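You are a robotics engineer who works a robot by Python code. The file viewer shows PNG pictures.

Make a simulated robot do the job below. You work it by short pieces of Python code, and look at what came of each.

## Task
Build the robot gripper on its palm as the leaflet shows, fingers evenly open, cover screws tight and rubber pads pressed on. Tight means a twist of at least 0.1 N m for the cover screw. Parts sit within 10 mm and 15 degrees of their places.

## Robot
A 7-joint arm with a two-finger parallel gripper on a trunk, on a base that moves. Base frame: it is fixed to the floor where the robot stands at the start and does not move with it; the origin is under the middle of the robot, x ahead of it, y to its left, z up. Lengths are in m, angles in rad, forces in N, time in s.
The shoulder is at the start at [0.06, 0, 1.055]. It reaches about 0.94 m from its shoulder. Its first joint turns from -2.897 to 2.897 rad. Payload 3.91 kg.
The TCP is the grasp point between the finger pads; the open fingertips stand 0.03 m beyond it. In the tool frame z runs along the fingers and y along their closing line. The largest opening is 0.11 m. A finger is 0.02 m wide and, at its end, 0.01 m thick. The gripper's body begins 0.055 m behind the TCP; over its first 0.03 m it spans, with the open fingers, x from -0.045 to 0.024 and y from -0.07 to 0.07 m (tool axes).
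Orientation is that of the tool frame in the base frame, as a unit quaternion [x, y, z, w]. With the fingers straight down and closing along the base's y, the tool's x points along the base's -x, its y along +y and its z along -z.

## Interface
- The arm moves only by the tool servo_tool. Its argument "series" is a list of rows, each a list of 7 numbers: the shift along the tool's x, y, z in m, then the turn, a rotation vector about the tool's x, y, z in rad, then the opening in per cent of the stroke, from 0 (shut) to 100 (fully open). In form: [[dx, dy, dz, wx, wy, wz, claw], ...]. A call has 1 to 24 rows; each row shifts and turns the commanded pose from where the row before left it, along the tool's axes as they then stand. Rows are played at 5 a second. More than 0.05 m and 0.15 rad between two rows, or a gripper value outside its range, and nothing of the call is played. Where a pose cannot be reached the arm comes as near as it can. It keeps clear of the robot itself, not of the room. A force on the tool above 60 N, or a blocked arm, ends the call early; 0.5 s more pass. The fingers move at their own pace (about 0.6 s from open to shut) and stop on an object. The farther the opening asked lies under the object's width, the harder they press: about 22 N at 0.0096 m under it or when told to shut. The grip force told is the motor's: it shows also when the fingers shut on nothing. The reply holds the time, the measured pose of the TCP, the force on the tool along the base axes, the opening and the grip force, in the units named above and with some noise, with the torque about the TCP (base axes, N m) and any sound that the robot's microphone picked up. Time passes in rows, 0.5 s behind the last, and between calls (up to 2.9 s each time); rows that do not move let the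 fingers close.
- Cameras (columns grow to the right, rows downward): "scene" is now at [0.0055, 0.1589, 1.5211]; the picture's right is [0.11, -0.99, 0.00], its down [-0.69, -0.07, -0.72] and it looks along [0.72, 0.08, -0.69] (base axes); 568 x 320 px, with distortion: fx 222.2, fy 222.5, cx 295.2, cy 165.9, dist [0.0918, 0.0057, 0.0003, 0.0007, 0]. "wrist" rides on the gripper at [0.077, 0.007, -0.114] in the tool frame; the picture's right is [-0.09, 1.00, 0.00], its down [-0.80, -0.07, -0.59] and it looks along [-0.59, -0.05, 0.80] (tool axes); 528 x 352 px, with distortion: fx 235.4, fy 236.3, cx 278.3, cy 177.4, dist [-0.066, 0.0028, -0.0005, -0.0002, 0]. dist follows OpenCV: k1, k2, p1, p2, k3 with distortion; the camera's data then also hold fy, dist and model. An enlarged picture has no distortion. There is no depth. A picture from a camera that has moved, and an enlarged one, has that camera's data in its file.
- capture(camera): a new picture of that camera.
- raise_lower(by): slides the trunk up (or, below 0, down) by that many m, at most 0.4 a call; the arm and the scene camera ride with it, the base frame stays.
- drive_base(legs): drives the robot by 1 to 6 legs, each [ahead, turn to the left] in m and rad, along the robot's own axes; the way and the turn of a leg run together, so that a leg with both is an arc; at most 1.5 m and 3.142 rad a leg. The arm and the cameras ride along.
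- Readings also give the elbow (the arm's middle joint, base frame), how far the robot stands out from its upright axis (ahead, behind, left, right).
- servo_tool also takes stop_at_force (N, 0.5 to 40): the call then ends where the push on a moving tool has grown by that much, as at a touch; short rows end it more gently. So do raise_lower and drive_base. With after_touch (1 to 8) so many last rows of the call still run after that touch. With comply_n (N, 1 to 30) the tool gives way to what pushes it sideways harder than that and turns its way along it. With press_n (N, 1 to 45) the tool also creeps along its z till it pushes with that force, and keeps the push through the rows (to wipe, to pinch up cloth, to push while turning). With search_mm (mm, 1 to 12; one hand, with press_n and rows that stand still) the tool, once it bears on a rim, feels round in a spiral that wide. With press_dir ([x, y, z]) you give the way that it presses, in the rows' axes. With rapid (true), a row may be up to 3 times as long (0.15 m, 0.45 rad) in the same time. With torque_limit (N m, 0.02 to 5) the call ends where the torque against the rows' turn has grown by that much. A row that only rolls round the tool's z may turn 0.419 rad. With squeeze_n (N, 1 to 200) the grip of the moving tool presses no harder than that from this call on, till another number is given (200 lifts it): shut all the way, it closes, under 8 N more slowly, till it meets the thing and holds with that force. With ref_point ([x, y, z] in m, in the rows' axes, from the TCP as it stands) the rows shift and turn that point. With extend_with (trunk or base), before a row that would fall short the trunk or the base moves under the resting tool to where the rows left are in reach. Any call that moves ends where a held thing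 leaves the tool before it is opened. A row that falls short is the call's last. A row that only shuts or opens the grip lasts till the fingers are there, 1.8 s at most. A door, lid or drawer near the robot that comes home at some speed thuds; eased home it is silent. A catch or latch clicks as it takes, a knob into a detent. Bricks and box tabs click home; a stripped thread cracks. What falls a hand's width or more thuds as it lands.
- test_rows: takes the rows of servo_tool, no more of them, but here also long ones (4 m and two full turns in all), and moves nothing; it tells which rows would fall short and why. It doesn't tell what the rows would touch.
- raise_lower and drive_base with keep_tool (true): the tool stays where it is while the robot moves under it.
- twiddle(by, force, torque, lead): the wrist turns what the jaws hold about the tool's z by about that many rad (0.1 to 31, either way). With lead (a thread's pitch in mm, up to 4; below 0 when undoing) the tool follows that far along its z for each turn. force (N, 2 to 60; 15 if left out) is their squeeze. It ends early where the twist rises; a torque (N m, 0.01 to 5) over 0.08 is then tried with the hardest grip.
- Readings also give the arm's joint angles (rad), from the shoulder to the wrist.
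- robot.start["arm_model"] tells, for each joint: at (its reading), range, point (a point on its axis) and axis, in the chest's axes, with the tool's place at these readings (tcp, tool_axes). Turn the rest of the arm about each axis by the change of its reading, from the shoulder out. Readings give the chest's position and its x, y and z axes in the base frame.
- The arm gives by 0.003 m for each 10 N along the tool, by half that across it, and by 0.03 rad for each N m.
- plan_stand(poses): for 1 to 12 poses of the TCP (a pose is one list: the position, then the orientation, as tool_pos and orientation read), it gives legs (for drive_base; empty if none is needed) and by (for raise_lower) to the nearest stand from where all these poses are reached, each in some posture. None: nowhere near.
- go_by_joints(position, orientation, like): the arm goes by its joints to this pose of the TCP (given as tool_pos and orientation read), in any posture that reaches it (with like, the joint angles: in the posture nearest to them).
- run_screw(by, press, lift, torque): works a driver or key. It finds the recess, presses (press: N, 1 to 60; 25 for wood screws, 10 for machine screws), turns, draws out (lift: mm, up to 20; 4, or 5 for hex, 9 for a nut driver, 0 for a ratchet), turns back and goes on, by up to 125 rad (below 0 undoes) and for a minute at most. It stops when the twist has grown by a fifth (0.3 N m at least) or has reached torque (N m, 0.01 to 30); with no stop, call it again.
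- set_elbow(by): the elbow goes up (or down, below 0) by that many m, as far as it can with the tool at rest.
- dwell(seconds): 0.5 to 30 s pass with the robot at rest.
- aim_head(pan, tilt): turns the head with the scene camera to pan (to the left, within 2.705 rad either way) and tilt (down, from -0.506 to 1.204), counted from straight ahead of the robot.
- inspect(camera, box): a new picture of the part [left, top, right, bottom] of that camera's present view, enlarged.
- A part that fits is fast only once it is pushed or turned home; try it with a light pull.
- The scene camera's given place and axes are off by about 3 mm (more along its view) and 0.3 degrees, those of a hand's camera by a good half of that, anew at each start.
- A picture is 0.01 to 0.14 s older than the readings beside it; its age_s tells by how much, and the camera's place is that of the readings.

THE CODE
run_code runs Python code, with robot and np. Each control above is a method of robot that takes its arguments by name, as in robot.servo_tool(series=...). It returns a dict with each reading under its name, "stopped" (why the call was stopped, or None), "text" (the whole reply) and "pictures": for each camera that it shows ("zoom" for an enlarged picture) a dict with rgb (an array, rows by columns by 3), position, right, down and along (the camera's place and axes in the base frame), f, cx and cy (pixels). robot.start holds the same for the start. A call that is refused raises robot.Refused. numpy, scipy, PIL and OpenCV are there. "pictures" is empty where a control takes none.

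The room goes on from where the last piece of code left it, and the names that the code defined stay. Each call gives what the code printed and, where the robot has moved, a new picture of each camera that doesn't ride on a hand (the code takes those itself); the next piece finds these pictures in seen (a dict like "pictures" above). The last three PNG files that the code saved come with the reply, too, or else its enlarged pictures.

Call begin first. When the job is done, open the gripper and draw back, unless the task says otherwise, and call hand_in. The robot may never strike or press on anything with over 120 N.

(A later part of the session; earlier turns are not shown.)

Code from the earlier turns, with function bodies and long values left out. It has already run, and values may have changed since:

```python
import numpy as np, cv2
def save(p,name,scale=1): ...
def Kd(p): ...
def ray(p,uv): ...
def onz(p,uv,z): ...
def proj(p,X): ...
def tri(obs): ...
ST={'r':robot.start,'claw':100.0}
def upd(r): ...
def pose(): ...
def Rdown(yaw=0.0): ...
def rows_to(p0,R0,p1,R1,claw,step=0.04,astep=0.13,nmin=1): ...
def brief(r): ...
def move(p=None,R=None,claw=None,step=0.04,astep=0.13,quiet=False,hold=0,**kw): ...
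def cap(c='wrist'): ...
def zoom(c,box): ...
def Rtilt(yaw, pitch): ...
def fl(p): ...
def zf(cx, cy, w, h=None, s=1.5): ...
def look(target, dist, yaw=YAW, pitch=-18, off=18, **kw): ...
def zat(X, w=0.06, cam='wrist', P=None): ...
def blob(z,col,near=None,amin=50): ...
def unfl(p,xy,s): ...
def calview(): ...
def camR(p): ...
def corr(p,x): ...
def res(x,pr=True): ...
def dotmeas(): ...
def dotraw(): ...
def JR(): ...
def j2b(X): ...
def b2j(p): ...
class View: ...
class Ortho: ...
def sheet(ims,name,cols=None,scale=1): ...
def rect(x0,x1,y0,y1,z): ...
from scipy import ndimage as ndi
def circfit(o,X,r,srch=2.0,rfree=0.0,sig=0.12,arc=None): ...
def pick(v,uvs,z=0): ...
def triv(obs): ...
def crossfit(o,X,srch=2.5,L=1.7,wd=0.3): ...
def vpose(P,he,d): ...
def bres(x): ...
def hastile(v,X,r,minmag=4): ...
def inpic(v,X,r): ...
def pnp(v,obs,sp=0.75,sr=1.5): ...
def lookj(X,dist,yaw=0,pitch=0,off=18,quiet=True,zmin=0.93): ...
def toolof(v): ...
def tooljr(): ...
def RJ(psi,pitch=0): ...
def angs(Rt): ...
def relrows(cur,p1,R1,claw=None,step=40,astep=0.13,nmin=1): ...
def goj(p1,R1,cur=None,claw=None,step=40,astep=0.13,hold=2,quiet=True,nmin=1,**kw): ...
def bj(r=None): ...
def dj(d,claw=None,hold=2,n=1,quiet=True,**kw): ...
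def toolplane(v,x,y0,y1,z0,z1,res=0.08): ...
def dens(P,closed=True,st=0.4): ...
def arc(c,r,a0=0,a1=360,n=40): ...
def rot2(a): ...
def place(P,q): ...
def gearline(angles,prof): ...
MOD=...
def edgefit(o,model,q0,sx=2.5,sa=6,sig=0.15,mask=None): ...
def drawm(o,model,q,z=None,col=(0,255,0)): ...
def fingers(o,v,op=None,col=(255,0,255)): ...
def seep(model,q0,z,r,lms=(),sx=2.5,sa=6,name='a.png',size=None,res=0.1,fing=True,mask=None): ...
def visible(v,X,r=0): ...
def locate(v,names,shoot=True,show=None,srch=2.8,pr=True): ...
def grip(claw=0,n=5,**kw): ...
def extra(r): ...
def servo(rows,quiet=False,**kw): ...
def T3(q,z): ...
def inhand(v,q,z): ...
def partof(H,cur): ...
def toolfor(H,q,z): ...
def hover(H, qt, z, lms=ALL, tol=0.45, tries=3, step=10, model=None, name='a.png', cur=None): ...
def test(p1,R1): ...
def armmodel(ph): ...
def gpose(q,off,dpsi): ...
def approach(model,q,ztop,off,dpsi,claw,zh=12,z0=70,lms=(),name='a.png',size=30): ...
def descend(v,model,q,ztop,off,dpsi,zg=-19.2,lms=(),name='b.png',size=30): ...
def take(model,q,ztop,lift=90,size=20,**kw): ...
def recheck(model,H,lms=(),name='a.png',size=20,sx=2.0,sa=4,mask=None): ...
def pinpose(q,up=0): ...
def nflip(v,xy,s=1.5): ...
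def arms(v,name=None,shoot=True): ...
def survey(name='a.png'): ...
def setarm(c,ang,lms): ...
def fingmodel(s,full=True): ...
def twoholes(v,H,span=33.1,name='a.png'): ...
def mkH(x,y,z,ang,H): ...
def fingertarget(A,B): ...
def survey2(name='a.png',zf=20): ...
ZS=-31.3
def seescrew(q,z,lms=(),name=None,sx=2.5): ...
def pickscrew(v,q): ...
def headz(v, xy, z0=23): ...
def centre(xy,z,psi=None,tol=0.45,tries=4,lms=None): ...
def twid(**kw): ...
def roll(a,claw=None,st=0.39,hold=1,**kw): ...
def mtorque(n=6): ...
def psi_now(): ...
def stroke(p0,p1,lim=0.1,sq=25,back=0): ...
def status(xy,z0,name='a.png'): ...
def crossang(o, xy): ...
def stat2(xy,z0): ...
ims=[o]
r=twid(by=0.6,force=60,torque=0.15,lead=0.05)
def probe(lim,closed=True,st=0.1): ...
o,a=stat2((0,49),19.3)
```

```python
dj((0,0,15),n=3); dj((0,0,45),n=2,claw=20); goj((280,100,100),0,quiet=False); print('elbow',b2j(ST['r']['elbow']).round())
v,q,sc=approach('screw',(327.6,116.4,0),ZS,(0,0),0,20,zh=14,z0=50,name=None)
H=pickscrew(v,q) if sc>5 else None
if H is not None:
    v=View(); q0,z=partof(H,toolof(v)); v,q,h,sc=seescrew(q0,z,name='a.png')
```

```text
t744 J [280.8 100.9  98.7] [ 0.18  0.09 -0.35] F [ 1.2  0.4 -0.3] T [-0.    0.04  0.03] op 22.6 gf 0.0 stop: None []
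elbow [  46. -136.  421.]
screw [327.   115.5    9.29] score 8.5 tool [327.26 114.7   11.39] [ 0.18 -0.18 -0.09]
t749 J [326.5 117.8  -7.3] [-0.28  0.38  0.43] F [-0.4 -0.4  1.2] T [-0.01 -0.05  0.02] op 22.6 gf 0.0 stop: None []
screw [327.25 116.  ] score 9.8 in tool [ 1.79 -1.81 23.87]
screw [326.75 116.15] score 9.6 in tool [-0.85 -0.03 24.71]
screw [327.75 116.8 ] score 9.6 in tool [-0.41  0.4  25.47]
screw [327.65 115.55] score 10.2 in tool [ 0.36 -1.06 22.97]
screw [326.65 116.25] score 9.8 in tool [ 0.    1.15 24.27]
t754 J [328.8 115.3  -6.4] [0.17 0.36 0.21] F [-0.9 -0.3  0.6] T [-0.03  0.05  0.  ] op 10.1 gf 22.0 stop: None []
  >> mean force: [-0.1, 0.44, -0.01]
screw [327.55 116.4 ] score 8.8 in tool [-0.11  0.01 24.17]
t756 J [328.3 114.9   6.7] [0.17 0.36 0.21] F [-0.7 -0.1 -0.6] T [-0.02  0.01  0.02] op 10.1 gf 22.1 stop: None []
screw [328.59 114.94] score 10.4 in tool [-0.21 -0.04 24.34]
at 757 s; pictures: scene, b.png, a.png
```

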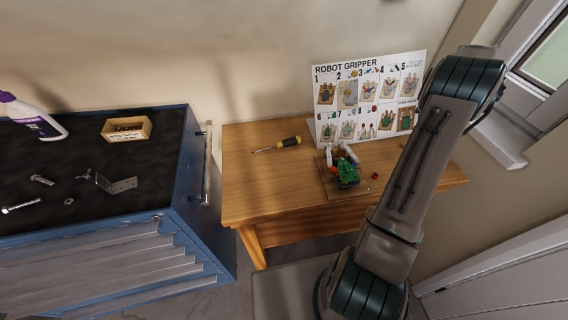

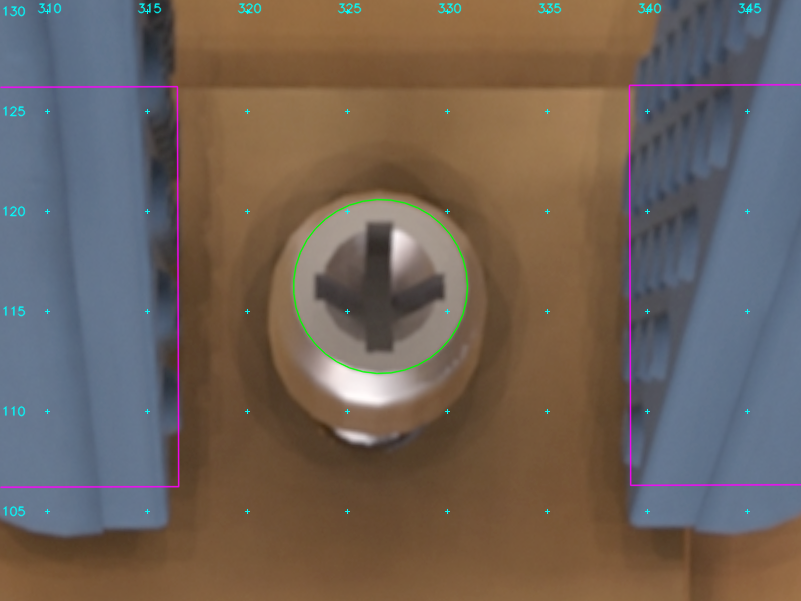

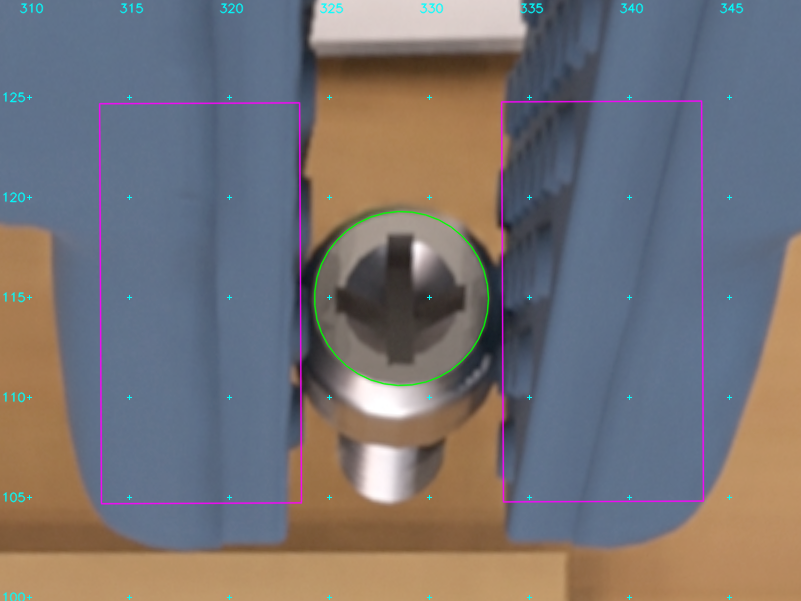

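```python
H=inhand(v,q,z); H=(H[0],RJ(0).T); QT=np.array([18.05,-33.9,30.])
goj((200,40,110),10); tp,tR=toolfor(H,QT,70); goj(tp,tR,quiet=False); print('elbow',b2j(ST['r']['elbow']).round(),ST['r']['joint angles'])
LS=['sBL','sBR','cS','gL','gR']
v,e=hover(H,QT,45,LS,tries=1)
v,e=hover(H,QT,33.5,LS,tries=6,step=4,tol=0.35)
v.around((18,-34,20),10); save(v.ortho((18,-34,15.5),50,50,0.06).gain().grid(5).circ((18,-34,15.5),3.7).im,'b.png')
if np.linalg.norm(e[:2])<0.7:
    r=dj((-e[0]*.5,-e[1]*.5,-12.5),n=16,hold=0,stop_at_force=3,quiet=False)
    v,X,o=status((18,-34),24)
```

```text
t760 J [ 18.  -33.9  94.6] [30.58 -0.38  0.16] F [-0.1  0.4 -0.8] T [ 0.02 -0.02 -0.02] op 10.1 gf 21.5 stop: None []
elbow [ -87. -280.  528.] [0.463, 0.11, 0.052, 2.276, 0.002, 0.757, -0.937]
pose corr [ 0.9  0.1  0.2 -0.1  0.5  0.3] res sBL 0.09 sBR 0.03 cS 0.27
 err [-0.18  1.02 25.12  0.44] tilt [ 0.46 -0.15]
pose corr [-0.8  0.2 -0.1  0.1  0.7 -0.4] res sBL 0.02 sBR 0.02
 err [-1.32  0.56 -1.43 -0.05] tilt [-0.06 -0.05]
pose corr [-0.8  0.2 -0.1  0.1  0.7 -0.4] res sBL 0.02 sBR 0.02
 err [-1.32  0.56 10.07 -0.05] tilt [-0.06 -0.05]
pose corr [-0.3  0.5  1.   0.6  0.7 -0.5] res sBL 0.03 sBR 0.02
 err [ 0.91  0.55 -1.35 -0.04] tilt [-0.07 -0.01]
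pose corr [ 0.1  0.4 -0.3  0.3 -0.4  0.5] res sBL 0.02 sBR 0.02
 err [-0.26 -0.07  0.78 -0.05] tilt [-0.07  0.02]
t766 J [ 17.9 -33.8  47.8] [29.96  0.25 -0.07] F [-0.2  1.9  0.4] T [0.1  0.01 0.  ] op 10.1 gf 22.3 stop: stopped in row 15: the force on the tool changed by as much as was asked; the commanded pose now lies on the row's line, as far along as the tool got []
tool [ 18.18 -34.27  48.29] [29.97  0.14 -0.  ]
head top [ 18.08 -33.96  24.13] score 9.2
at 766 s; pictures: scene, b.png, a.png
```

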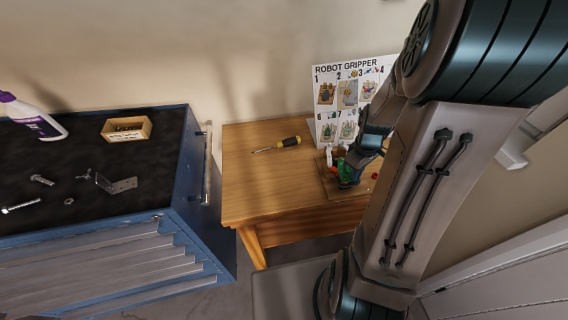

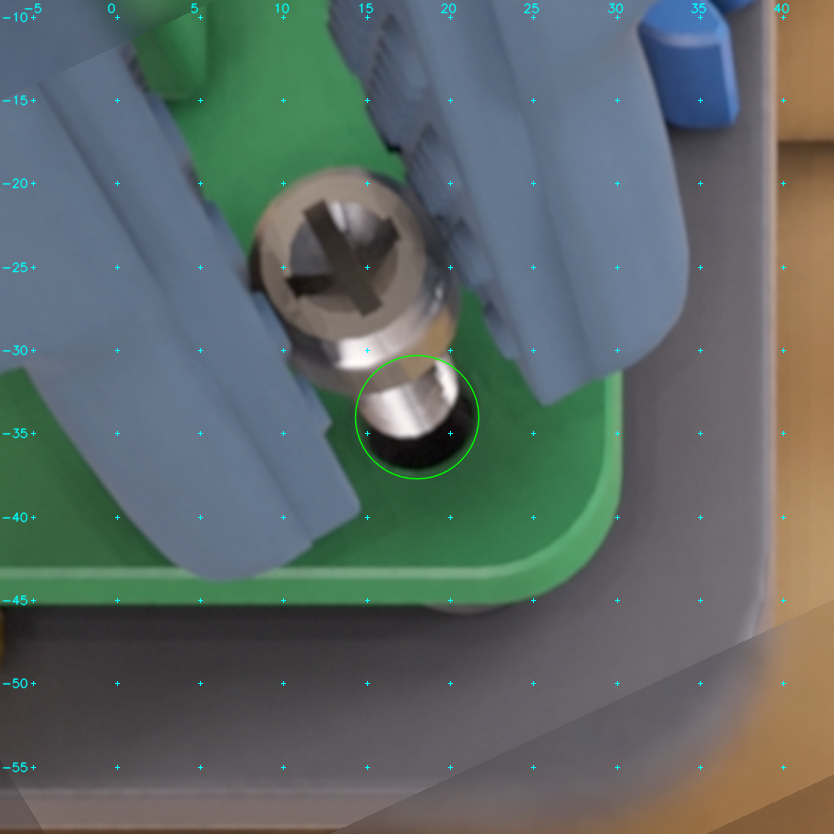

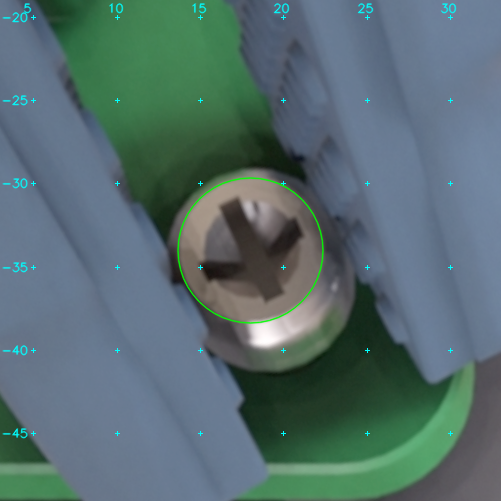

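```python
XB=(18.05,-34.0)
roll(-np.radians(48),st=0.2); dj((0,0,-0.7)); r=roll(np.radians(93),st=0.2,hold=0,torque_limit=0.1); bj(r)
servo([[0,0,0,0,0,0,16.]]*3,quiet=True); roll(-np.radians(30-psi_now())); v,X,o=status(XB,24,None); ims=[o]
def strokes(n,p0=78,p1=-15,lim=0.07,back=30):
    for k in range(n):
        roll(-np.radians(p0-psi_now()),claw=16,hold=0); servo([[0,0,0,0,0,0,0.]]*4,quiet=True,squeeze_n=15)
        r=roll(np.radians(p0-p1),claw=0,st=0.2,hold=0,torque_limit=lim)
        if r['stopped']: print('stroke',k,'stopped at',psi_now(),r['stopped'])
        servo([[0,0,0,0,0,0,16.]]*3,quiet=True)
        if r['stopped']: break
    roll(-np.radians(back-psi_now())); return r
for b in range(2):
    centre(XB,max(46.2,X[2]+23.8),30,tol=0.6,tries=3); r=strokes(3); v,X,o=status(XB,X[2]-0.7,None); ims.append(o)
    if r['stopped']: break
sheet(ims,'a.png',3,0.8)
```

```text
t771 J [ 17.7 -34.1  47.7] [-15.07   0.27   0.18] F [1.3 3.3 0.5] T [ 0.09 -0.01  0.  ] op 10.0 gf 21.7 stop: None []
tool [ 18.58 -35.32  47.9 ] [29.86  0.03 -0.2 ]
head top [ 18.13 -33.96  24.12] score 10.6
 centre err [ 0.53 -1.32 -0.03] [29.86  0.03 -0.2 ] ['sBL', 'sBR']
 centre err [-0.32  0.8  -0.11] [30.07  0.1  -0.21] ['sBL', 'sBR']
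 centre err [-0.43 -0.13 -0.14] [30.03  0.2   0.24] ['sBL', 'sBR']
tool [ 18.02 -34.73  48.55] [30.29  0.04  0.02]
head top [ 18.07 -33.99  23.51] score 10.7
 centre err [-0.03 -0.73  1.24] [30.29  0.04  0.02] ['sBL', 'sBR']
 centre err [-0.98 -0.7   0.22] [30.03  0.04  0.2 ] ['sBL', 'sBR']
 centre err [ 0.15  0.12 -0.89] [29.96  0.09  0.17] ['sBL', 'sBR']
 centre err [-0.24  0.98 -0.06] [29.95 -0.05 -0.52] ['sBL', 'sBR']
tool [ 18.69 -33.02  47.08] [29.89 -0.52 -0.36]
head top [ 18.17 -33.94  22.49] score 10.6
at 815 s; pictures: scene, a.png
```

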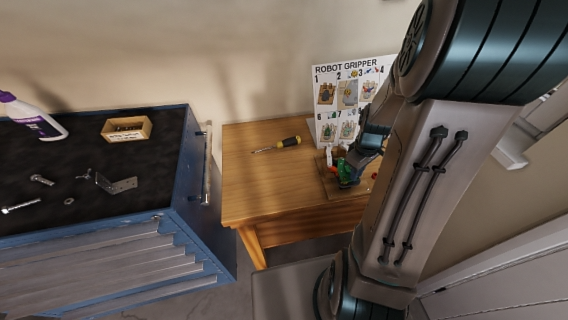

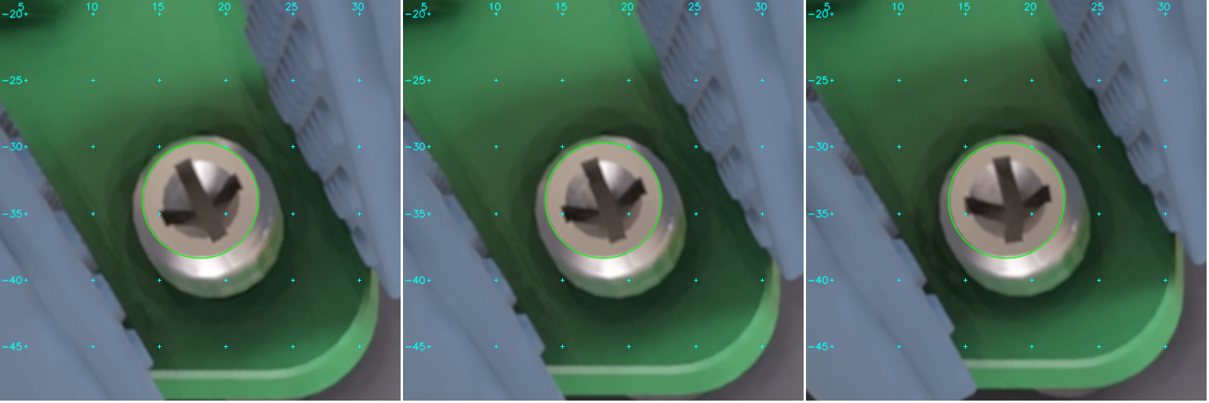

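```python
ims=[]
for b in range(5):
    centre(XB,max(46.3,X[2]+24.2),30,tol=0.6,tries=3); r=strokes(3); v,X,o=status(XB,X[2]-0.7,None); ims.append(o)
    if r['stopped'] or X[2]<19.0: break
sheet(ims,'a.png',3,0.7)
```

```text
centre err [0.65 0.95 0.38] [29.87 -0.52 -0.36] ['sBL', 'sBR']
 centre err [-0.14 -0.23 -0.5 ] [30.    0.17  0.09] ['sBL', 'sBR']
tool [ 17.93 -33.69  46.75] [30.09  0.15  0.34]
head top [ 18.03 -34.01  21.7 ] score 10.9
 centre err [-0.12  0.31  0.45] [30.09  0.15  0.34] ['sBL', 'sBR']
tool [ 17.79 -34.11  46.58] [30.04  0.24  0.47]
head top [ 18.01 -34.02  21.04] score 11.6
 centre err [-0.26 -0.11  0.28] [30.04  0.24  0.47] ['sBL', 'sBR']
tool [ 18.05 -34.41  46.11] [30.21  0.22  0.12]
head top [ 18.13 -33.96  20.27] score 11.5
 centre err [ 0.   -0.41 -0.19] [30.21  0.22  0.12] ['sBL', 'sBR']
tool [ 17.91 -34.35  47.6 ] [30.24  0.07  0.37]
head top [ 18.18 -33.94  19.46] score 11.3
 centre err [-0.14 -0.35  1.3 ] [30.24  0.07  0.37] ['sBL', 'sBR']
 centre err [-0.12 -0.16 -0.62] [30.22 -0.   -0.18] ['sBL', 'sBR']
 centre err [-0.11  0.9   0.39] [29.66  0.12 -0.2 ] ['sBL', 'sBR']
 centre err [ 0.12 -0.47  0.15] [30.01  0.19  0.18] ['sBL', 'sBR']
stroke 1 stopped at 47.59 stopped in row 4: the torque grew by the amount asked; the commanded pose is now the measured one
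tool [ 18.15 -33.58  45.37] [29.98  0.02  0.1 ]
head top [ 18.03 -34.01  19.57] score 11.6
at 912 s; pictures: scene, a.png
```

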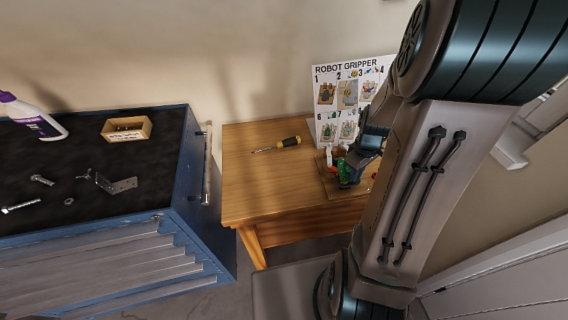

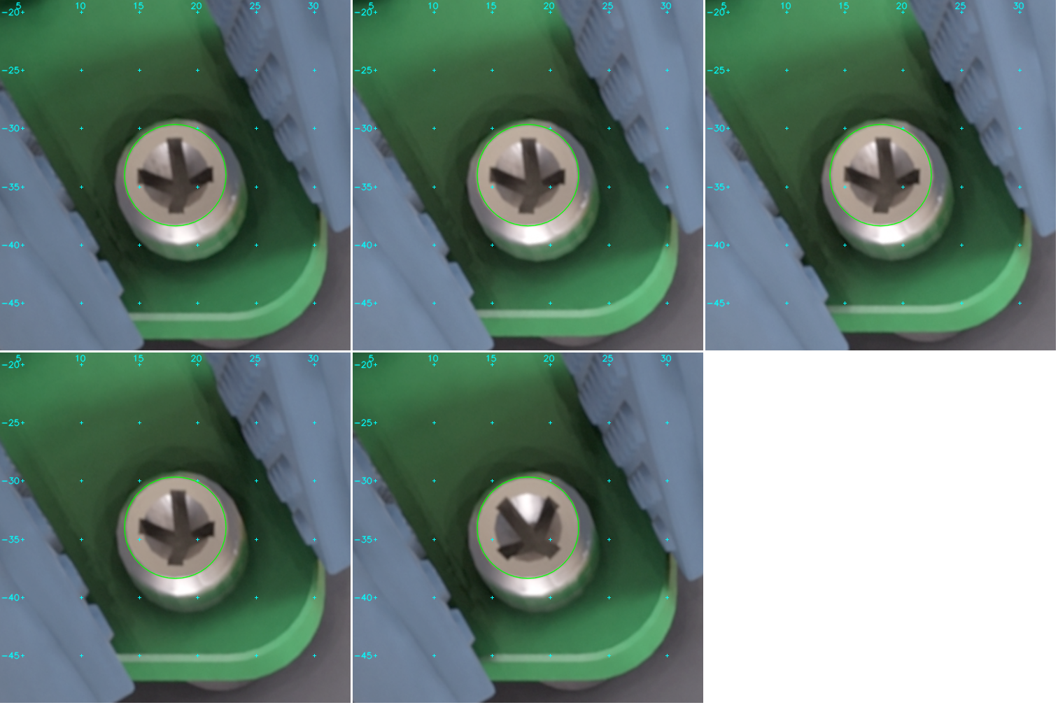

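```python
r=upd(robot.dwell(seconds=0.5)); bj(r)
o,a=stat2(XB,19.4); ims=[o]
for k in range(2):
    roll(-np.radians(60-psi_now()),claw=16,hold=0); servo([[0,0,0,0,0,0,0.]]*6,quiet=True,squeeze_n=200)
    r=roll(np.radians(45),claw=0,st=0.1,hold=0,torque_limit=0.13); print(psi_now(),r['stopped'])
    servo([[0,0,0,0,0,0,16.]]*3,quiet=True); roll(-np.radians(30-psi_now()))
    o,a=stat2(XB,19.4); ims.append(o)
sheet(ims,'a.png',3,0.7)
dj((0,0,18),n=3); dj((0,0,55),n=2,claw=100,quiet=False)
goj((-170,130,120),0,quiet=False)
vD=lookj((-205,212,-35),270,pitch=-12); bj(); vD.cover(rect(-320,-90,180,255,-35),4)
save(vD.ortho((-205,215,-35),250,100,0.18).gain().grid(10).im,'b.png'); print(vD.c)
```

```text
t912 J [ 17.3 -33.6  45.3] [29.85  0.09  0.13] F [-0.3 -0.3 -0.2] T [-0.02 -0.01 -0.01] op 18.0 gf 0.1 stop: None []
tool [ 18.28 -33.35  45.33] [29.97 -0.    0.08]
head top [ 18.09 -33.98  19.57] score 11.8
cross 47
15.33 None
tool [ 19.21 -33.78  45.45] [30.26 -0.12  0.15]
head top [ 18.05 -34.    19.6 ] score 11.9
cross 26
14.75 None
tool [ 18.71 -33.94  45.37] [30.21  0.06  0.01]
head top [ 18.13 -33.96  19.32] score 11.7
cross 13
t928 J [ 19.9 -32.8 120.2] [30.07 -0.16  0.2 ] F [ 0.4 -0.3  0.1] T [-0.03  0.02 -0.03] op 109.5 gf 0.0 stop: None []
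t930 J [-171.1  128.   117.8] [ 0.29  0.34 -0.14] F [ 0.5  0.3 -0.7] T [-0.02  0.04  0.  ] op 109.5 gf 0.0 stop: None []
t932 J [-205.   236.6  106.5] [ -0.13  -0.14 -11.88] F [-0.  -0.1 -1.3] T [ 0.    0.   -0.01] op 109.5 gf 0.0 stop: None []
[-212.5317  185.2605  232.0018]
at 932 s; pictures: scene, a.png, b.png
```

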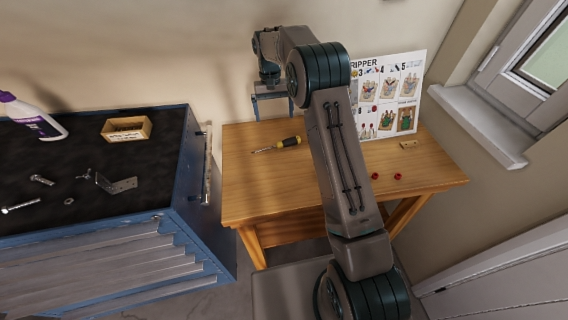

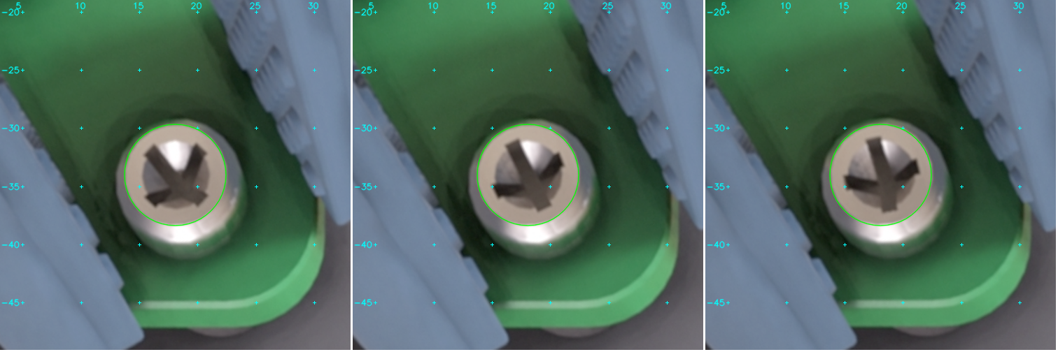

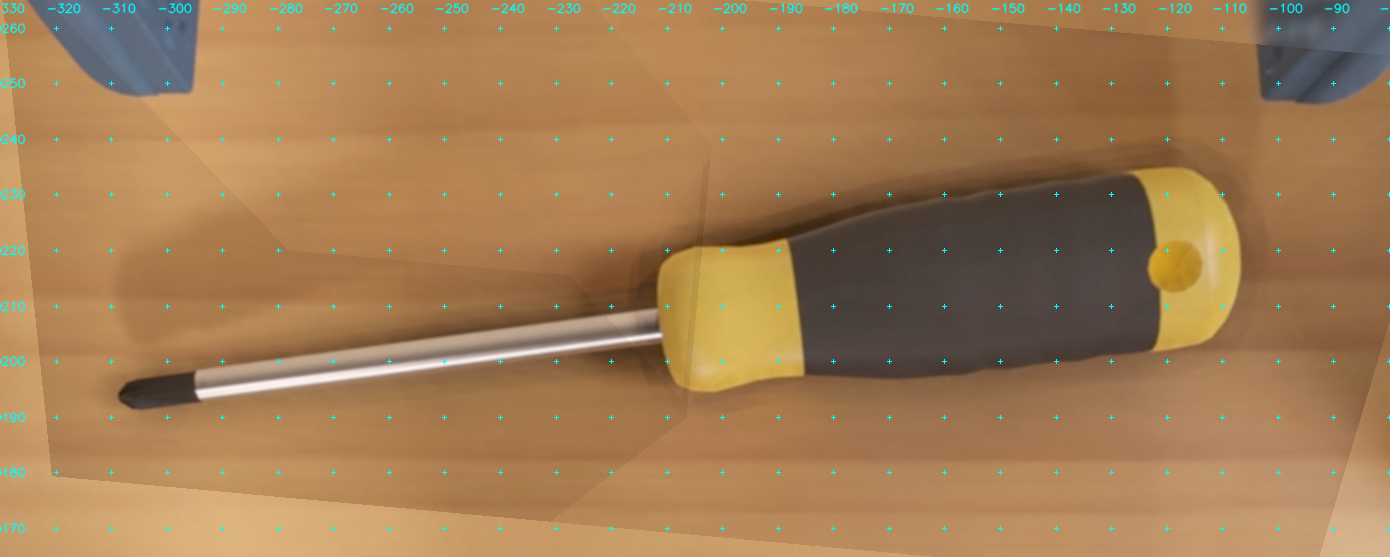

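```python
DRV0=np.array([-107.0,219.0,187.1])   # butt, direction to the tip
prof=[(8,15.0),(14,16.0),(20,15.9),(40,15.6),(55,15.3),(65,14.6),(78,12.3),(88,12.2),(97,13.0)]
MOD['drv']=[np.array(prof),np.array(prof)*[1,-1],np.array([(108,3),(196,3)]),np.array([(108,-3),(196,-3)]),np.array([(199,2.6),(203.3,0.5),(203.3,-0.5),(199,-2.6)])]
o=vD.ortho((-205,210,-34),240,80,0.15); q,sc=edgefit(o,MOD['drv'],DRV0,2,2,sig=0.25); print(q,sc); DRV0=q.copy()
g=place((58,0),q); goj((-210,200,100),-40,claw=45); goj((g[0],g[1],90),q[2]-270); goj((g[0],g[1],30),q[2]-270,step=12,stop_at_force=5,quiet=False); print('elbow',b2j(ST['r']['elbow']).round(),ST['r']['joint angles'])
MOD['drvh']=MOD['drv'][:2]+[np.array([(108,3),(130,3)]),np.array([(108,-3),(130,-3)])]
v=View(); v.cover(rect(-245,-100,190,240,-34),3); o=v.ortho((-175,212,-34),160,90,0.15); q,sc=edgefit(o,MOD['drvh'],DRV0,2.5,2,sig=0.25); print(q,sc,toolof(v)[0])
save(fingers(drawm(o.gain().grid(10),MOD['drvh'],q),v).im,'a.png'); save(fl(v.P),'b.png',1.5)
```

```text
[-107.1835  219.7164  187.2469] 8.719747226507755
t938 J [-165.2  210.9   30.2] [-82.64  -0.08  -0.08] F [ 0.7 -0.5 -0.4] T [0.03 0.01 0.02] op 49.7 gf 0.0 stop: None []
elbow [-174.  -87.  423.] [-0.236, 0.695, -0.232, 1.566, 0.188, 0.904, 1.388]
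[-108.5991  219.0731  186.6371] 8.084075341383578 [-165.0272  211.33     29.8523]
at 938 s; pictures: scene, a.png, b.png
```

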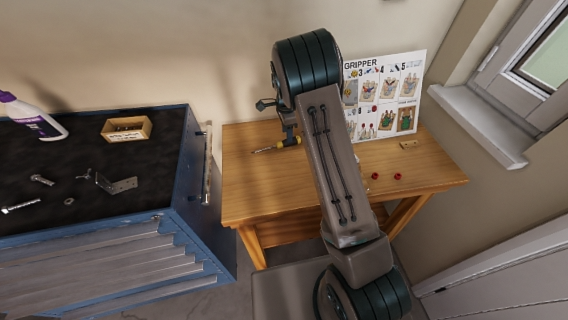

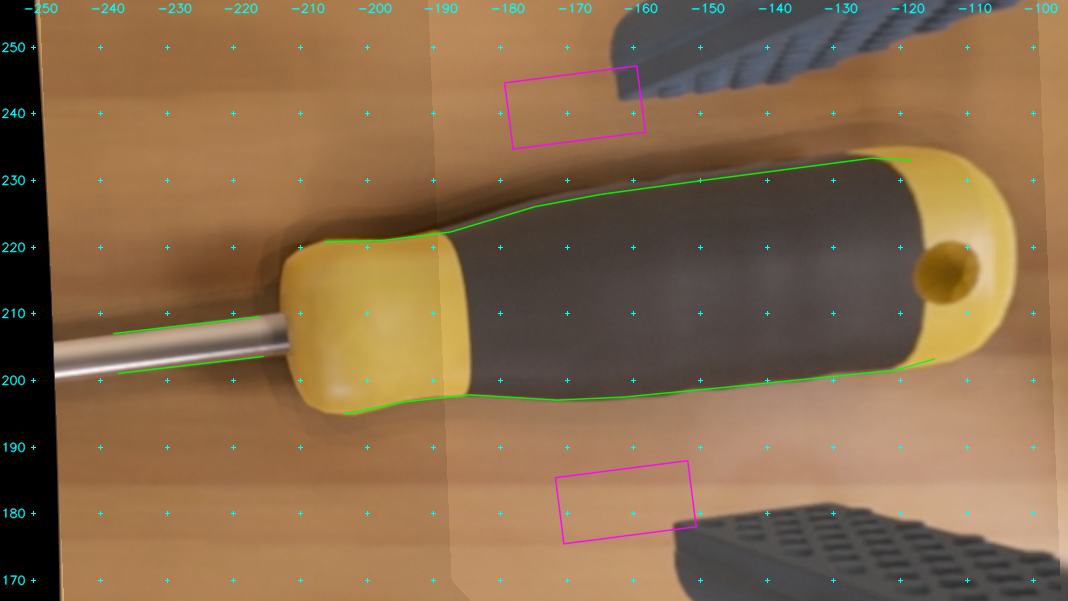

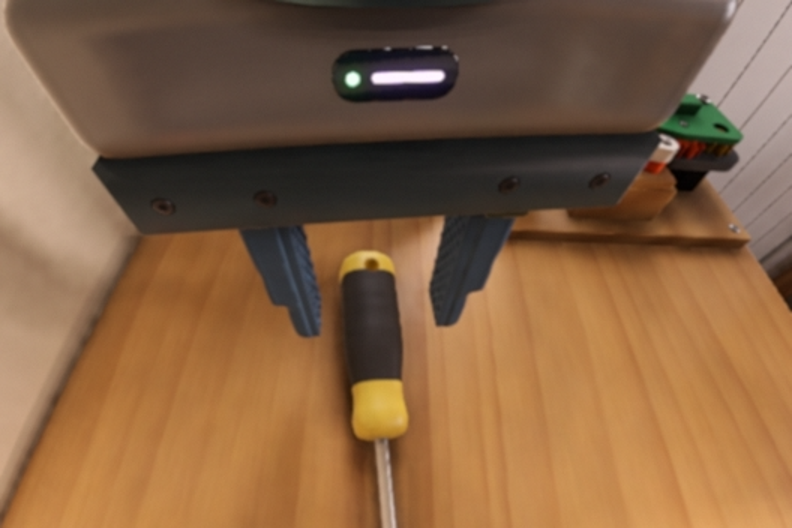

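```python
g=place((52,0),(q+DRV0)/2); r=goj((g[0],g[1],-16.5),187-270,toolof(v),step=5,stop_at_force=4,quiet=False)
grip(0,7,squeeze_n=200); DGRIP=tooljr()
dj((0,0,15),n=3); dj((0,0,30),n=2,quiet=False); print(mtorque(2))
vs=View('scene'); save(vs.around((-205,212,5),5,4).tiles[0],'b.png',1.5)
STG=np.array([-244,83,125.]); g=place((52,0),STG)
goj((g[0],g[1],28),125-270,step=15,astep=0.1,quiet=False); print('elbow',b2j(ST['r']['elbow']).round(),ST['r']['joint angles'])
goj((g[0],g[1],-8),125-270,step=10); r=dj((0,0,-13),n=10,hold=0,stop_at_force=3,quiet=False)
if r['stopped']:
    grip(30,3); grip(45,4); dj((0,0,45),n=5); dj((0,0,70),n=2)
    goj((-280,130,110),35,claw=100); vD=lookj((-300,165,-35),280,yaw=35,pitch=-8); vD.cover([np.r_[place(p_,STG),-34] for p_ in [(-5,-25),(-5,25),(210,-20),(210,20)]],4)
    o=vD.ortho((-300,165,-34),190,230,0.22); q,sc=edgefit(o,MOD['drv'],STG,5,3,sig=0.3); print(q,sc); save(drawm(o.gain().grid(20),MOD['drv'],q).im,'a.png')
```

```text
t941 J [-158.1  214.3  -14.1] [-82.74   0.     0.  ] F [-0.9  0.8  0.7] T [-0.   -0.03  0.02] op 49.7 gf 0.1 stop: None []
t942 J [-158.3  214.4  -14.3] [-82.74   0.24  -0.08] F [ 0.2 -0.2  0. ] T [-0.03 -0.02  0.  ] op 32.8 gf 22.3 stop: None []
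  >> mean force: [-0.01, -0.2, -0.15]
t944 J [-159.   215.2   31. ] [-82.74   0.24  -0.08] F [ 0.4 -0.6 -0.9] T [ 0.   -0.05 -0.01] op 32.8 gf 21.8 stop: None []
(array([ 0.025, -0.003, -0.005]), array([-0.1,  0. , -0.7]))
t948 J [-274.4  123.8   28.9] [-144.93    0.14   -0.08] F [ 0.4 -0.4 -1.5] T [ 0.01 -0.03 -0.01] op 32.8 gf 22.0 stop: None []
elbow [-259. -152.  449.] [-0.695, 0.604, -0.506, 1.826, 0.384, 0.813, 2.532]
t952 J [-272.8  126.6  -13.6] [-145.29    0.      0.47] F [ 0.  -0.5  0.3] T [-0.03 -0.04  0.  ] op 32.8 gf 22.1 stop: stopped in row 6: the force on the tool changed by as much as was asked; the commanded pose now lies on the row's line, as far along as the tool got []
t953 J [-275.5  128.1  -15. ] [-145.29    0.03    0.36] F [-0.2  0.2 -0.6] T [ 0.02  0.03 -0.01] op 33.5 gf 0.0 stop: None []
  >> mean force: [0.2, -0.02, 0.05]
t954 J [-275.7  128.1  -15.2] [-145.29    0.03    0.36] F [0.6 0.3 0.7] T [ 0.04 -0.01 -0.02] op 49.4 gf 0.0 stop: None []
  >> mean force: [-0.07, -0.06, -0.14]
  >> out of reach, approached as far as the arm can: row 10 (row 10: joint 6, 7 at its end (1 is at the shoulder); short by 0.001 m and 0.122 rad)
  >> out of reach, approached as far as the arm can: row 1 (row 1: joint 6, 7 at its end (1 is at the shoulder); short by 0.001 m and 0.122 rad)
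  >> out of reach, approached as far as the arm can: row 1 (row 1: joint 6, 7 at its end (1 is at the shoulder); short by 0.003 m and 0.122 rad)
[-245.5926   83.9904  123.3843] 5.485471774826389
at 961 s; pictures: scene, b.png, a.png
```

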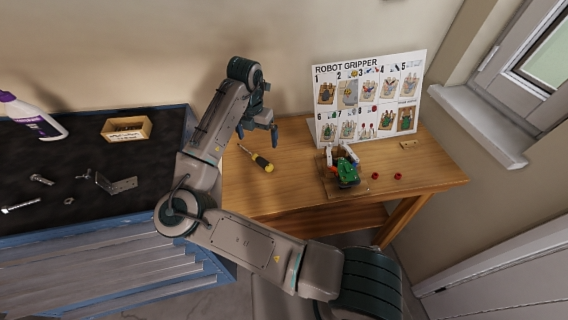

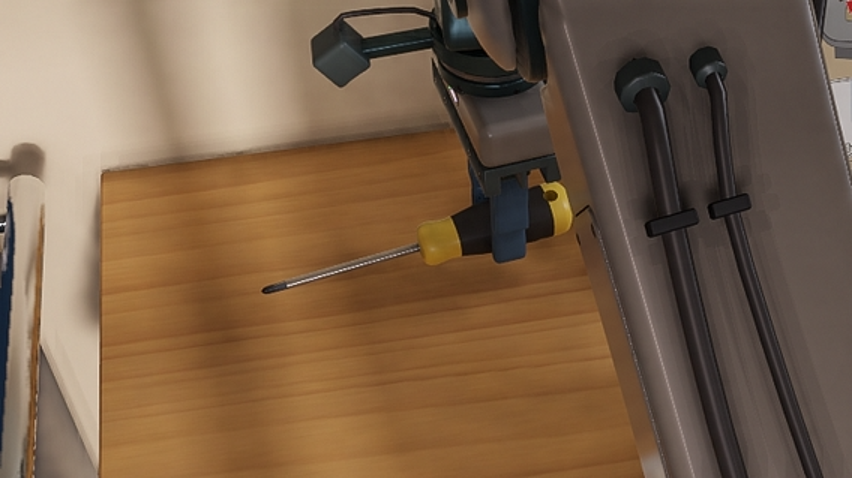

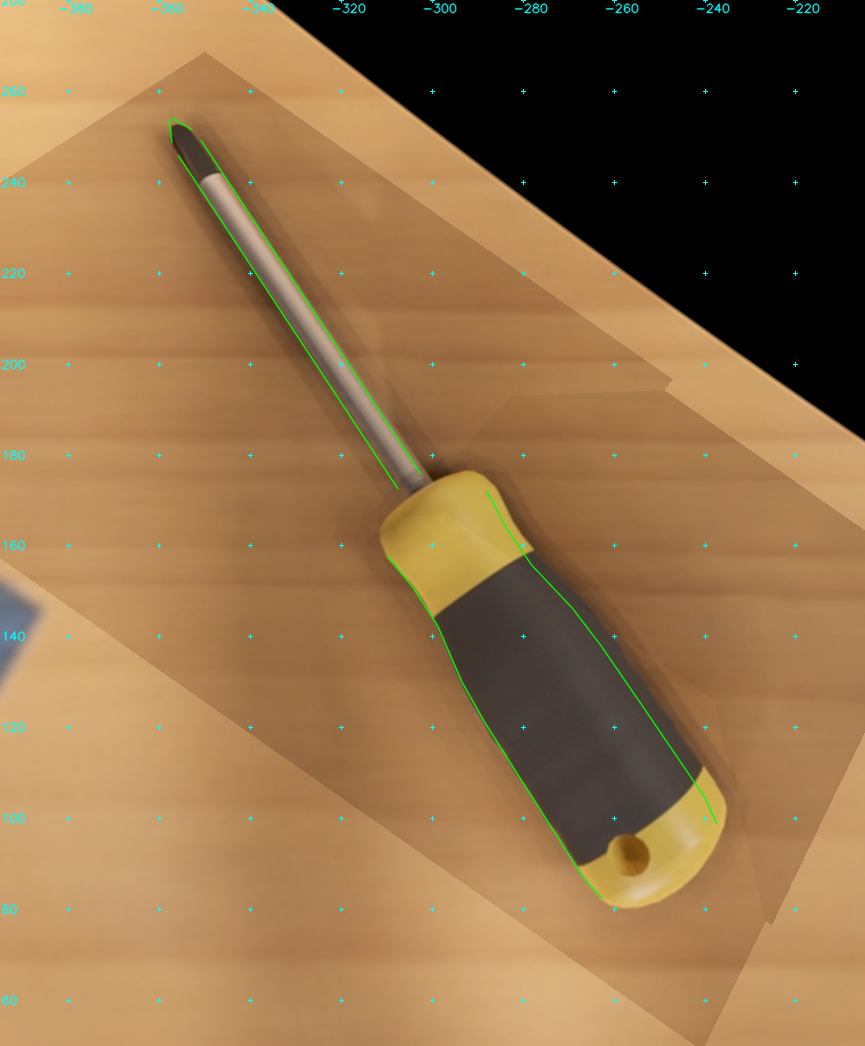

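```python
bj(); print('elbow',b2j(ST['r']['elbow']).round(),ST['r']['joint angles'],ST['r']["joints allow a turn about the tool's z of"])
p,Rt=tooljr(); psi=angs(Rt)[0]; psi=psi-360 if psi>0 else psi; print(psi)
rows=[[0,0,0,0,0,-0.14,100.]]*12; print(robot.test_rows(series=rows)['text'])
```

```text
t960 J [-276.   128.9  103.3] [150.   0.   0.] F [-0.3 -0.1 -0.1] T [ 0.01  0.02 -0.03] op 109.9 gf 0.0 stop: None []
elbow [-438. -143.  158.] [-1.082, 1.599, -2.007, 1.738, 1.52, 2.005, 3.009] [0.0, -6.283]
-210.0
every row is in reach
at 961 s; pictures: scene
```

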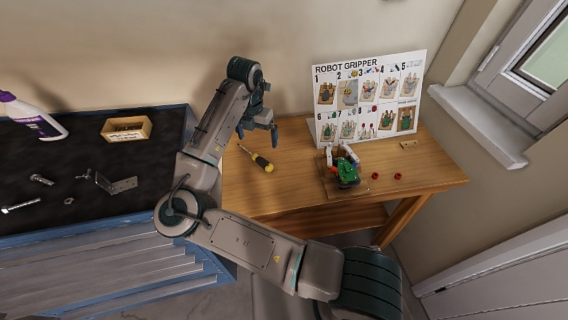

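```python
for k in range(2):
    r=roll(-np.radians(122.5),st=0.14); bj(r); print('elbow',b2j(r['elbow']).round(),r['joint angles'])
if b2j(r['elbow'])[2]<400:
    r=upd(robot.set_elbow(by=0.3)); bj(r); print('elbow',b2j(r['elbow']).round(),r['joint angles'])
vD=lookj((-300,165,-35),280,yaw=35,pitch=-8); bj(); vD.cover([np.r_[place(p_,STG),-34] for p_ in [(-5,-25),(-5,25),(210,-20),(210,20)]],4)
prof=[(8,15.6),(14,16.7),(20,16.7),(40,16.3),(55,15.9),(65,15.1),(78,12.8),(88,12.6),(97,13.4)]
MOD['drv']=[np.array(prof),np.array(prof)*[1,-1],np.array([(108,2.6),(196,2.6)]),np.array([(108,-2.6),(196,-2.6)]),np.array([(199,2.5),(202.8,0.5),(202.8,-0.5),(199,-2.5)])]
o=vD.ortho((-300,165,-33.5),190,230,0.22); q,sc=edgefit(o,MOD['drv'],(-245,84,123.4),4,2,sig=0.3); print(q,sc); save(drawm(o.gain().grid(20),MOD['drv'],q).im,'a.png'); DQ=q.copy()
```

```text
t964 J [-274.2  127.2  103.8] [-87.46   0.08  -0.08] F [ 1.7 -0.2 -0.2] T [-0.03 -0.01  0.03] op 109.9 gf 0.0 stop: None []
elbow [-428. -188.  301.] [-1.189, 1.169, -1.613, 1.742, 1.168, 1.541, 0.977]
t968 J [-274.9  128.4  103.5] [34.97 -0.11 -0.03] F [-0.1 -0.2 -0.7] T [ 0.01 -0.    0.  ] op 109.9 gf 0.1 stop: None []
elbow [-378. -198.  391.] [-1.152, 0.883, -1.325, 1.74, 0.902, 1.276, -1.0]
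t969 J [-274.9  128.2  103.1] [34.86  0.14 -0.08] F [-0.1 -0.5  0. ] T [ 0.02 -0.01  0.01] op 109.9 gf 0.1 stop: None []
elbow [-251. -181.  473.] [-0.754, 0.511, -0.592, 1.74, 0.333, 0.991, -0.565]
t970 J [-307.5  174.6  118.8] [35.1   4.64 -6.52] F [-0.4 -0.   0.1] T [-0.01 -0.02 -0.03] op 109.9 gf 0.0 stop: None []
[-243.988    84.8593  125.0661] 6.898535553072189
at 970 s; pictures: scene, a.png
```

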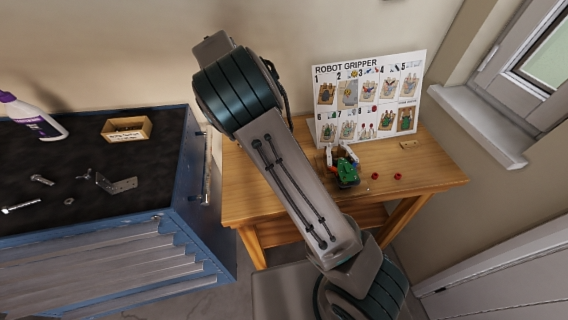

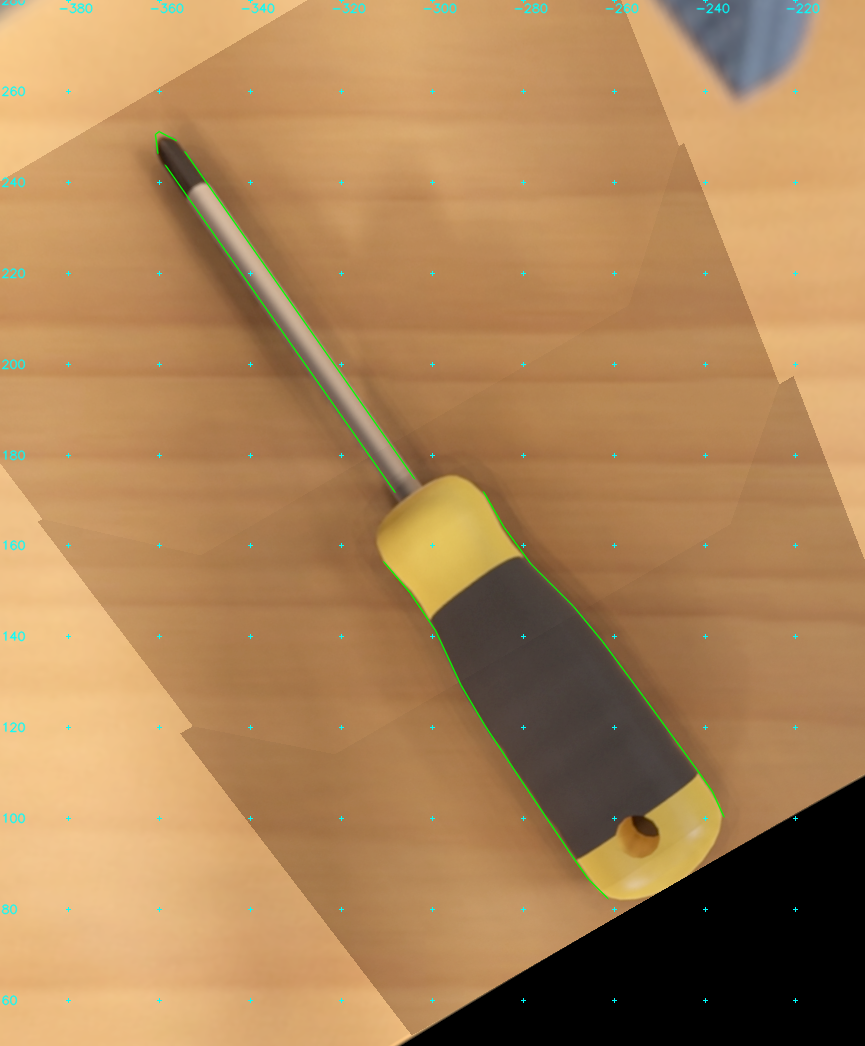

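```python
RG=RJ(DQ[2]-90,65)
def drvpose(q,up=0): return np.r_[place((42,0),q),-33.6+up]-RG@np.array([-3.4,0,15])
print(drvpose(DQ))
goj((-265,115,110),35,claw=48); test(drvpose(DQ,110),RG); test(drvpose(DQ),RG)
r=goj(drvpose(DQ,110),RG,astep=0.1,quiet=False); print('elbow',b2j(ST['r']['elbow']).round(),ST['r']['joint angles'])
if not r['stopped']:
    r=goj(drvpose(DQ,40),RG,step=12,stop_at_force=5,quiet=False); print('elbow',b2j(ST['r']['elbow']).round(),ST['r']['joint angles'])
v=View(); save(fl(v.P),'a.png',1.5)
vs=View('scene'); save(vs.around((-220,60,20),5,3).tiles[0],'b.png',1.5)
```

```text
[-259.4819  106.9327  -30.3422]
[-259.  107.   80.] every row is in reach
[-259.  107.  -30.] every row is in reach
t975 J [-261.8  110.5   80.4] [ 34.86 -29.69  42.58] F [ 0.3 -0.6  0.3] T [-0.01  0.02  0.01] op 53.0 gf 0.0 stop: None []
elbow [-159. -178.  492.] [-0.246, 0.387, -0.145, 2.471, 2.539, 0.916, -2.913]
t978 J [-257.8  106.7    7. ] [ 34.86 -29.69  42.58] F [-0.6 -0.  -0.2] T [-0.01  0.01 -0.01] op 53.0 gf 0.1 stop: None []
elbow [-211. -111.  435.] [-0.401, 0.646, -0.319, 2.464, 2.601, 1.175, -2.929]
at 978 s; pictures: scene, a.png, b.png
```

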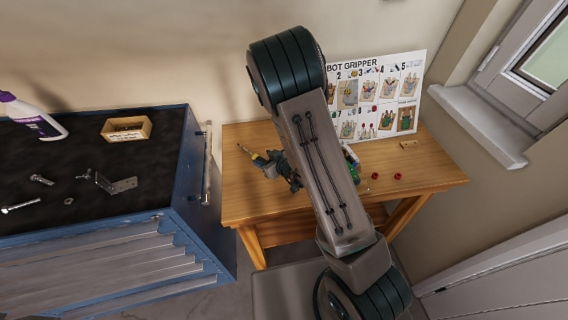

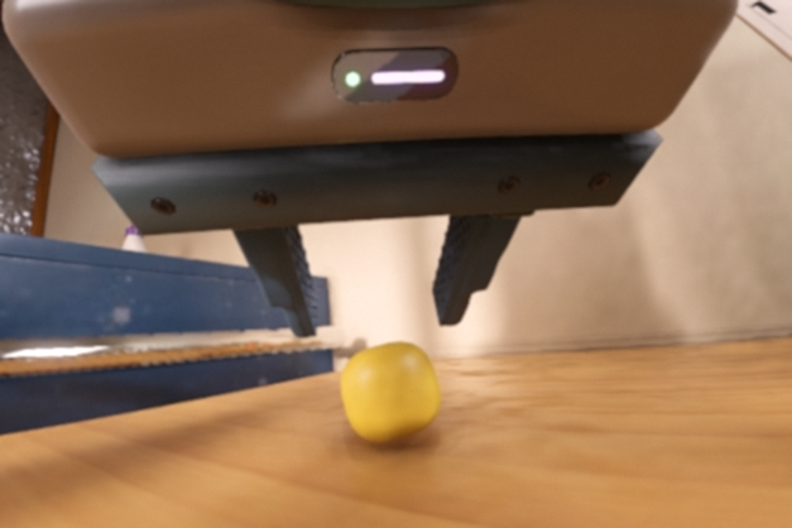

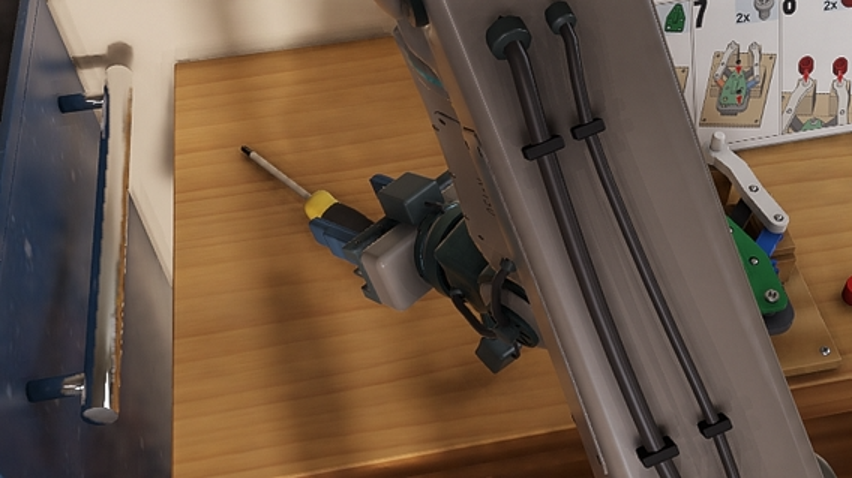

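```python
dj((0,0,85),n=4,quiet=False)
print(robot.test_rows(series=[[0,0,0,0,0,np.pi/10,48.]]*10)['text'])
r=roll(np.pi,st=0.2); bj(r); print('elbow',b2j(r['elbow']).round(),r['joint angles'])
RG=RJ(DQ[2]+90,-65); print(RG.round(3)); print(tooljr()[1].round(3)); print(drvpose(DQ))
for n,pt in dict(cam=(105,7,-114),box=(-45,0,-55),tip=(-10,0,29.5),wrist=(-45,0,-120)).items(): print(n,(drvpose(DQ)+RG@np.array(pt)).round(1))
test(drvpose(DQ),RG)
```

```text
t979 J [-258.6  106.4   94.1] [ 34.97 -29.74  42.48] F [ 0.9 -1.  -0.3] T [ 0.01 -0.04  0.01] op 53.0 gf 0.1 stop: None []
every row is in reach
t983 J [-261.   106.    94.5] [-144.66  -30.02   42.5 ] F [ 0.1 -1.  -1. ] T [ 0.02 -0.02  0.01] op 53.0 gf 0.0 stop: None []
elbow [-131. -190.  500.] [-0.084, 0.339, 0.026, 2.48, 2.536, 0.857, 0.188]
[[-0.243  0.818 -0.521]
 [ 0.346  0.575  0.742]
 [ 0.906  0.    -0.423]]
[[-0.245  0.816 -0.524]
 [ 0.34   0.578  0.742]
 [ 0.908  0.004 -0.419]]
[-261.133   109.2849  -24.1793]
cam [-221.5   65.1  119.2]
box [-221.6   52.9  -41.7]
tip [-274.1  127.7  -45.7]
wrist [-187.7    4.7  -14.2]
[-261.  109.  -24.] every row is in reach
at 983 s; pictures: scene
```

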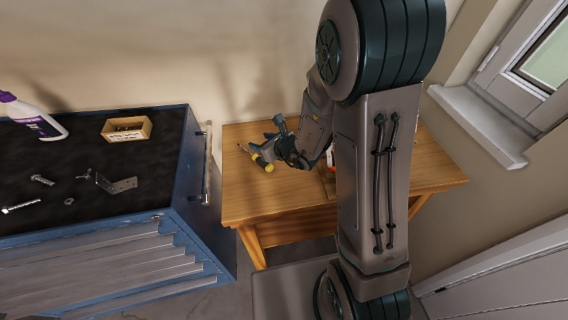

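```python
r=goj(drvpose(DQ,35),RG,step=15,stop_at_force=5,quiet=False); print('elbow',b2j(ST['r']['elbow']).round(),ST['r']['joint angles'])
v=View(); v.cover([np.r_[place(p_,DQ),-34] for p_ in [(0,-22),(0,22),(205,-10),(205,10)]],3)
o=v.ortho((-300,165,-33.5),190,230,0.25); q,sc=edgefit(o,[m for m in MOD['drv'][2:4]],DQ,2,0.6,sig=0.3); print(q,sc)
save(fingers(drawm(o.gain().grid(20),MOD['drv'],DQ),v).im,'a.png'); save(v.P,'b.png',1.5)
p,Rt=toolof(v); print(p,drvpose(DQ,35),(rot2(-DQ[2])@(q[:2]-DQ[:2])))
```

```text
t987 J [-259.   109.7    8.5] [-145.07  -29.68   42.58] F [-0.6 -1.1 -0.8] T [-0.01  0.01 -0.01] op 53.0 gf 0.1 stop: None []
elbow [-145. -104.  442.] [-0.105, 0.62, 0.003, 2.456, 2.63, 1.075, 0.031]
[-242.7515   85.6022  125.2905] 7.309015590169592
[-259.4484  109.9648    8.4805] [-261.133   109.2849   10.8207] [-0.1023 -1.4389]
at 987 s; pictures: scene, a.png, b.png
```

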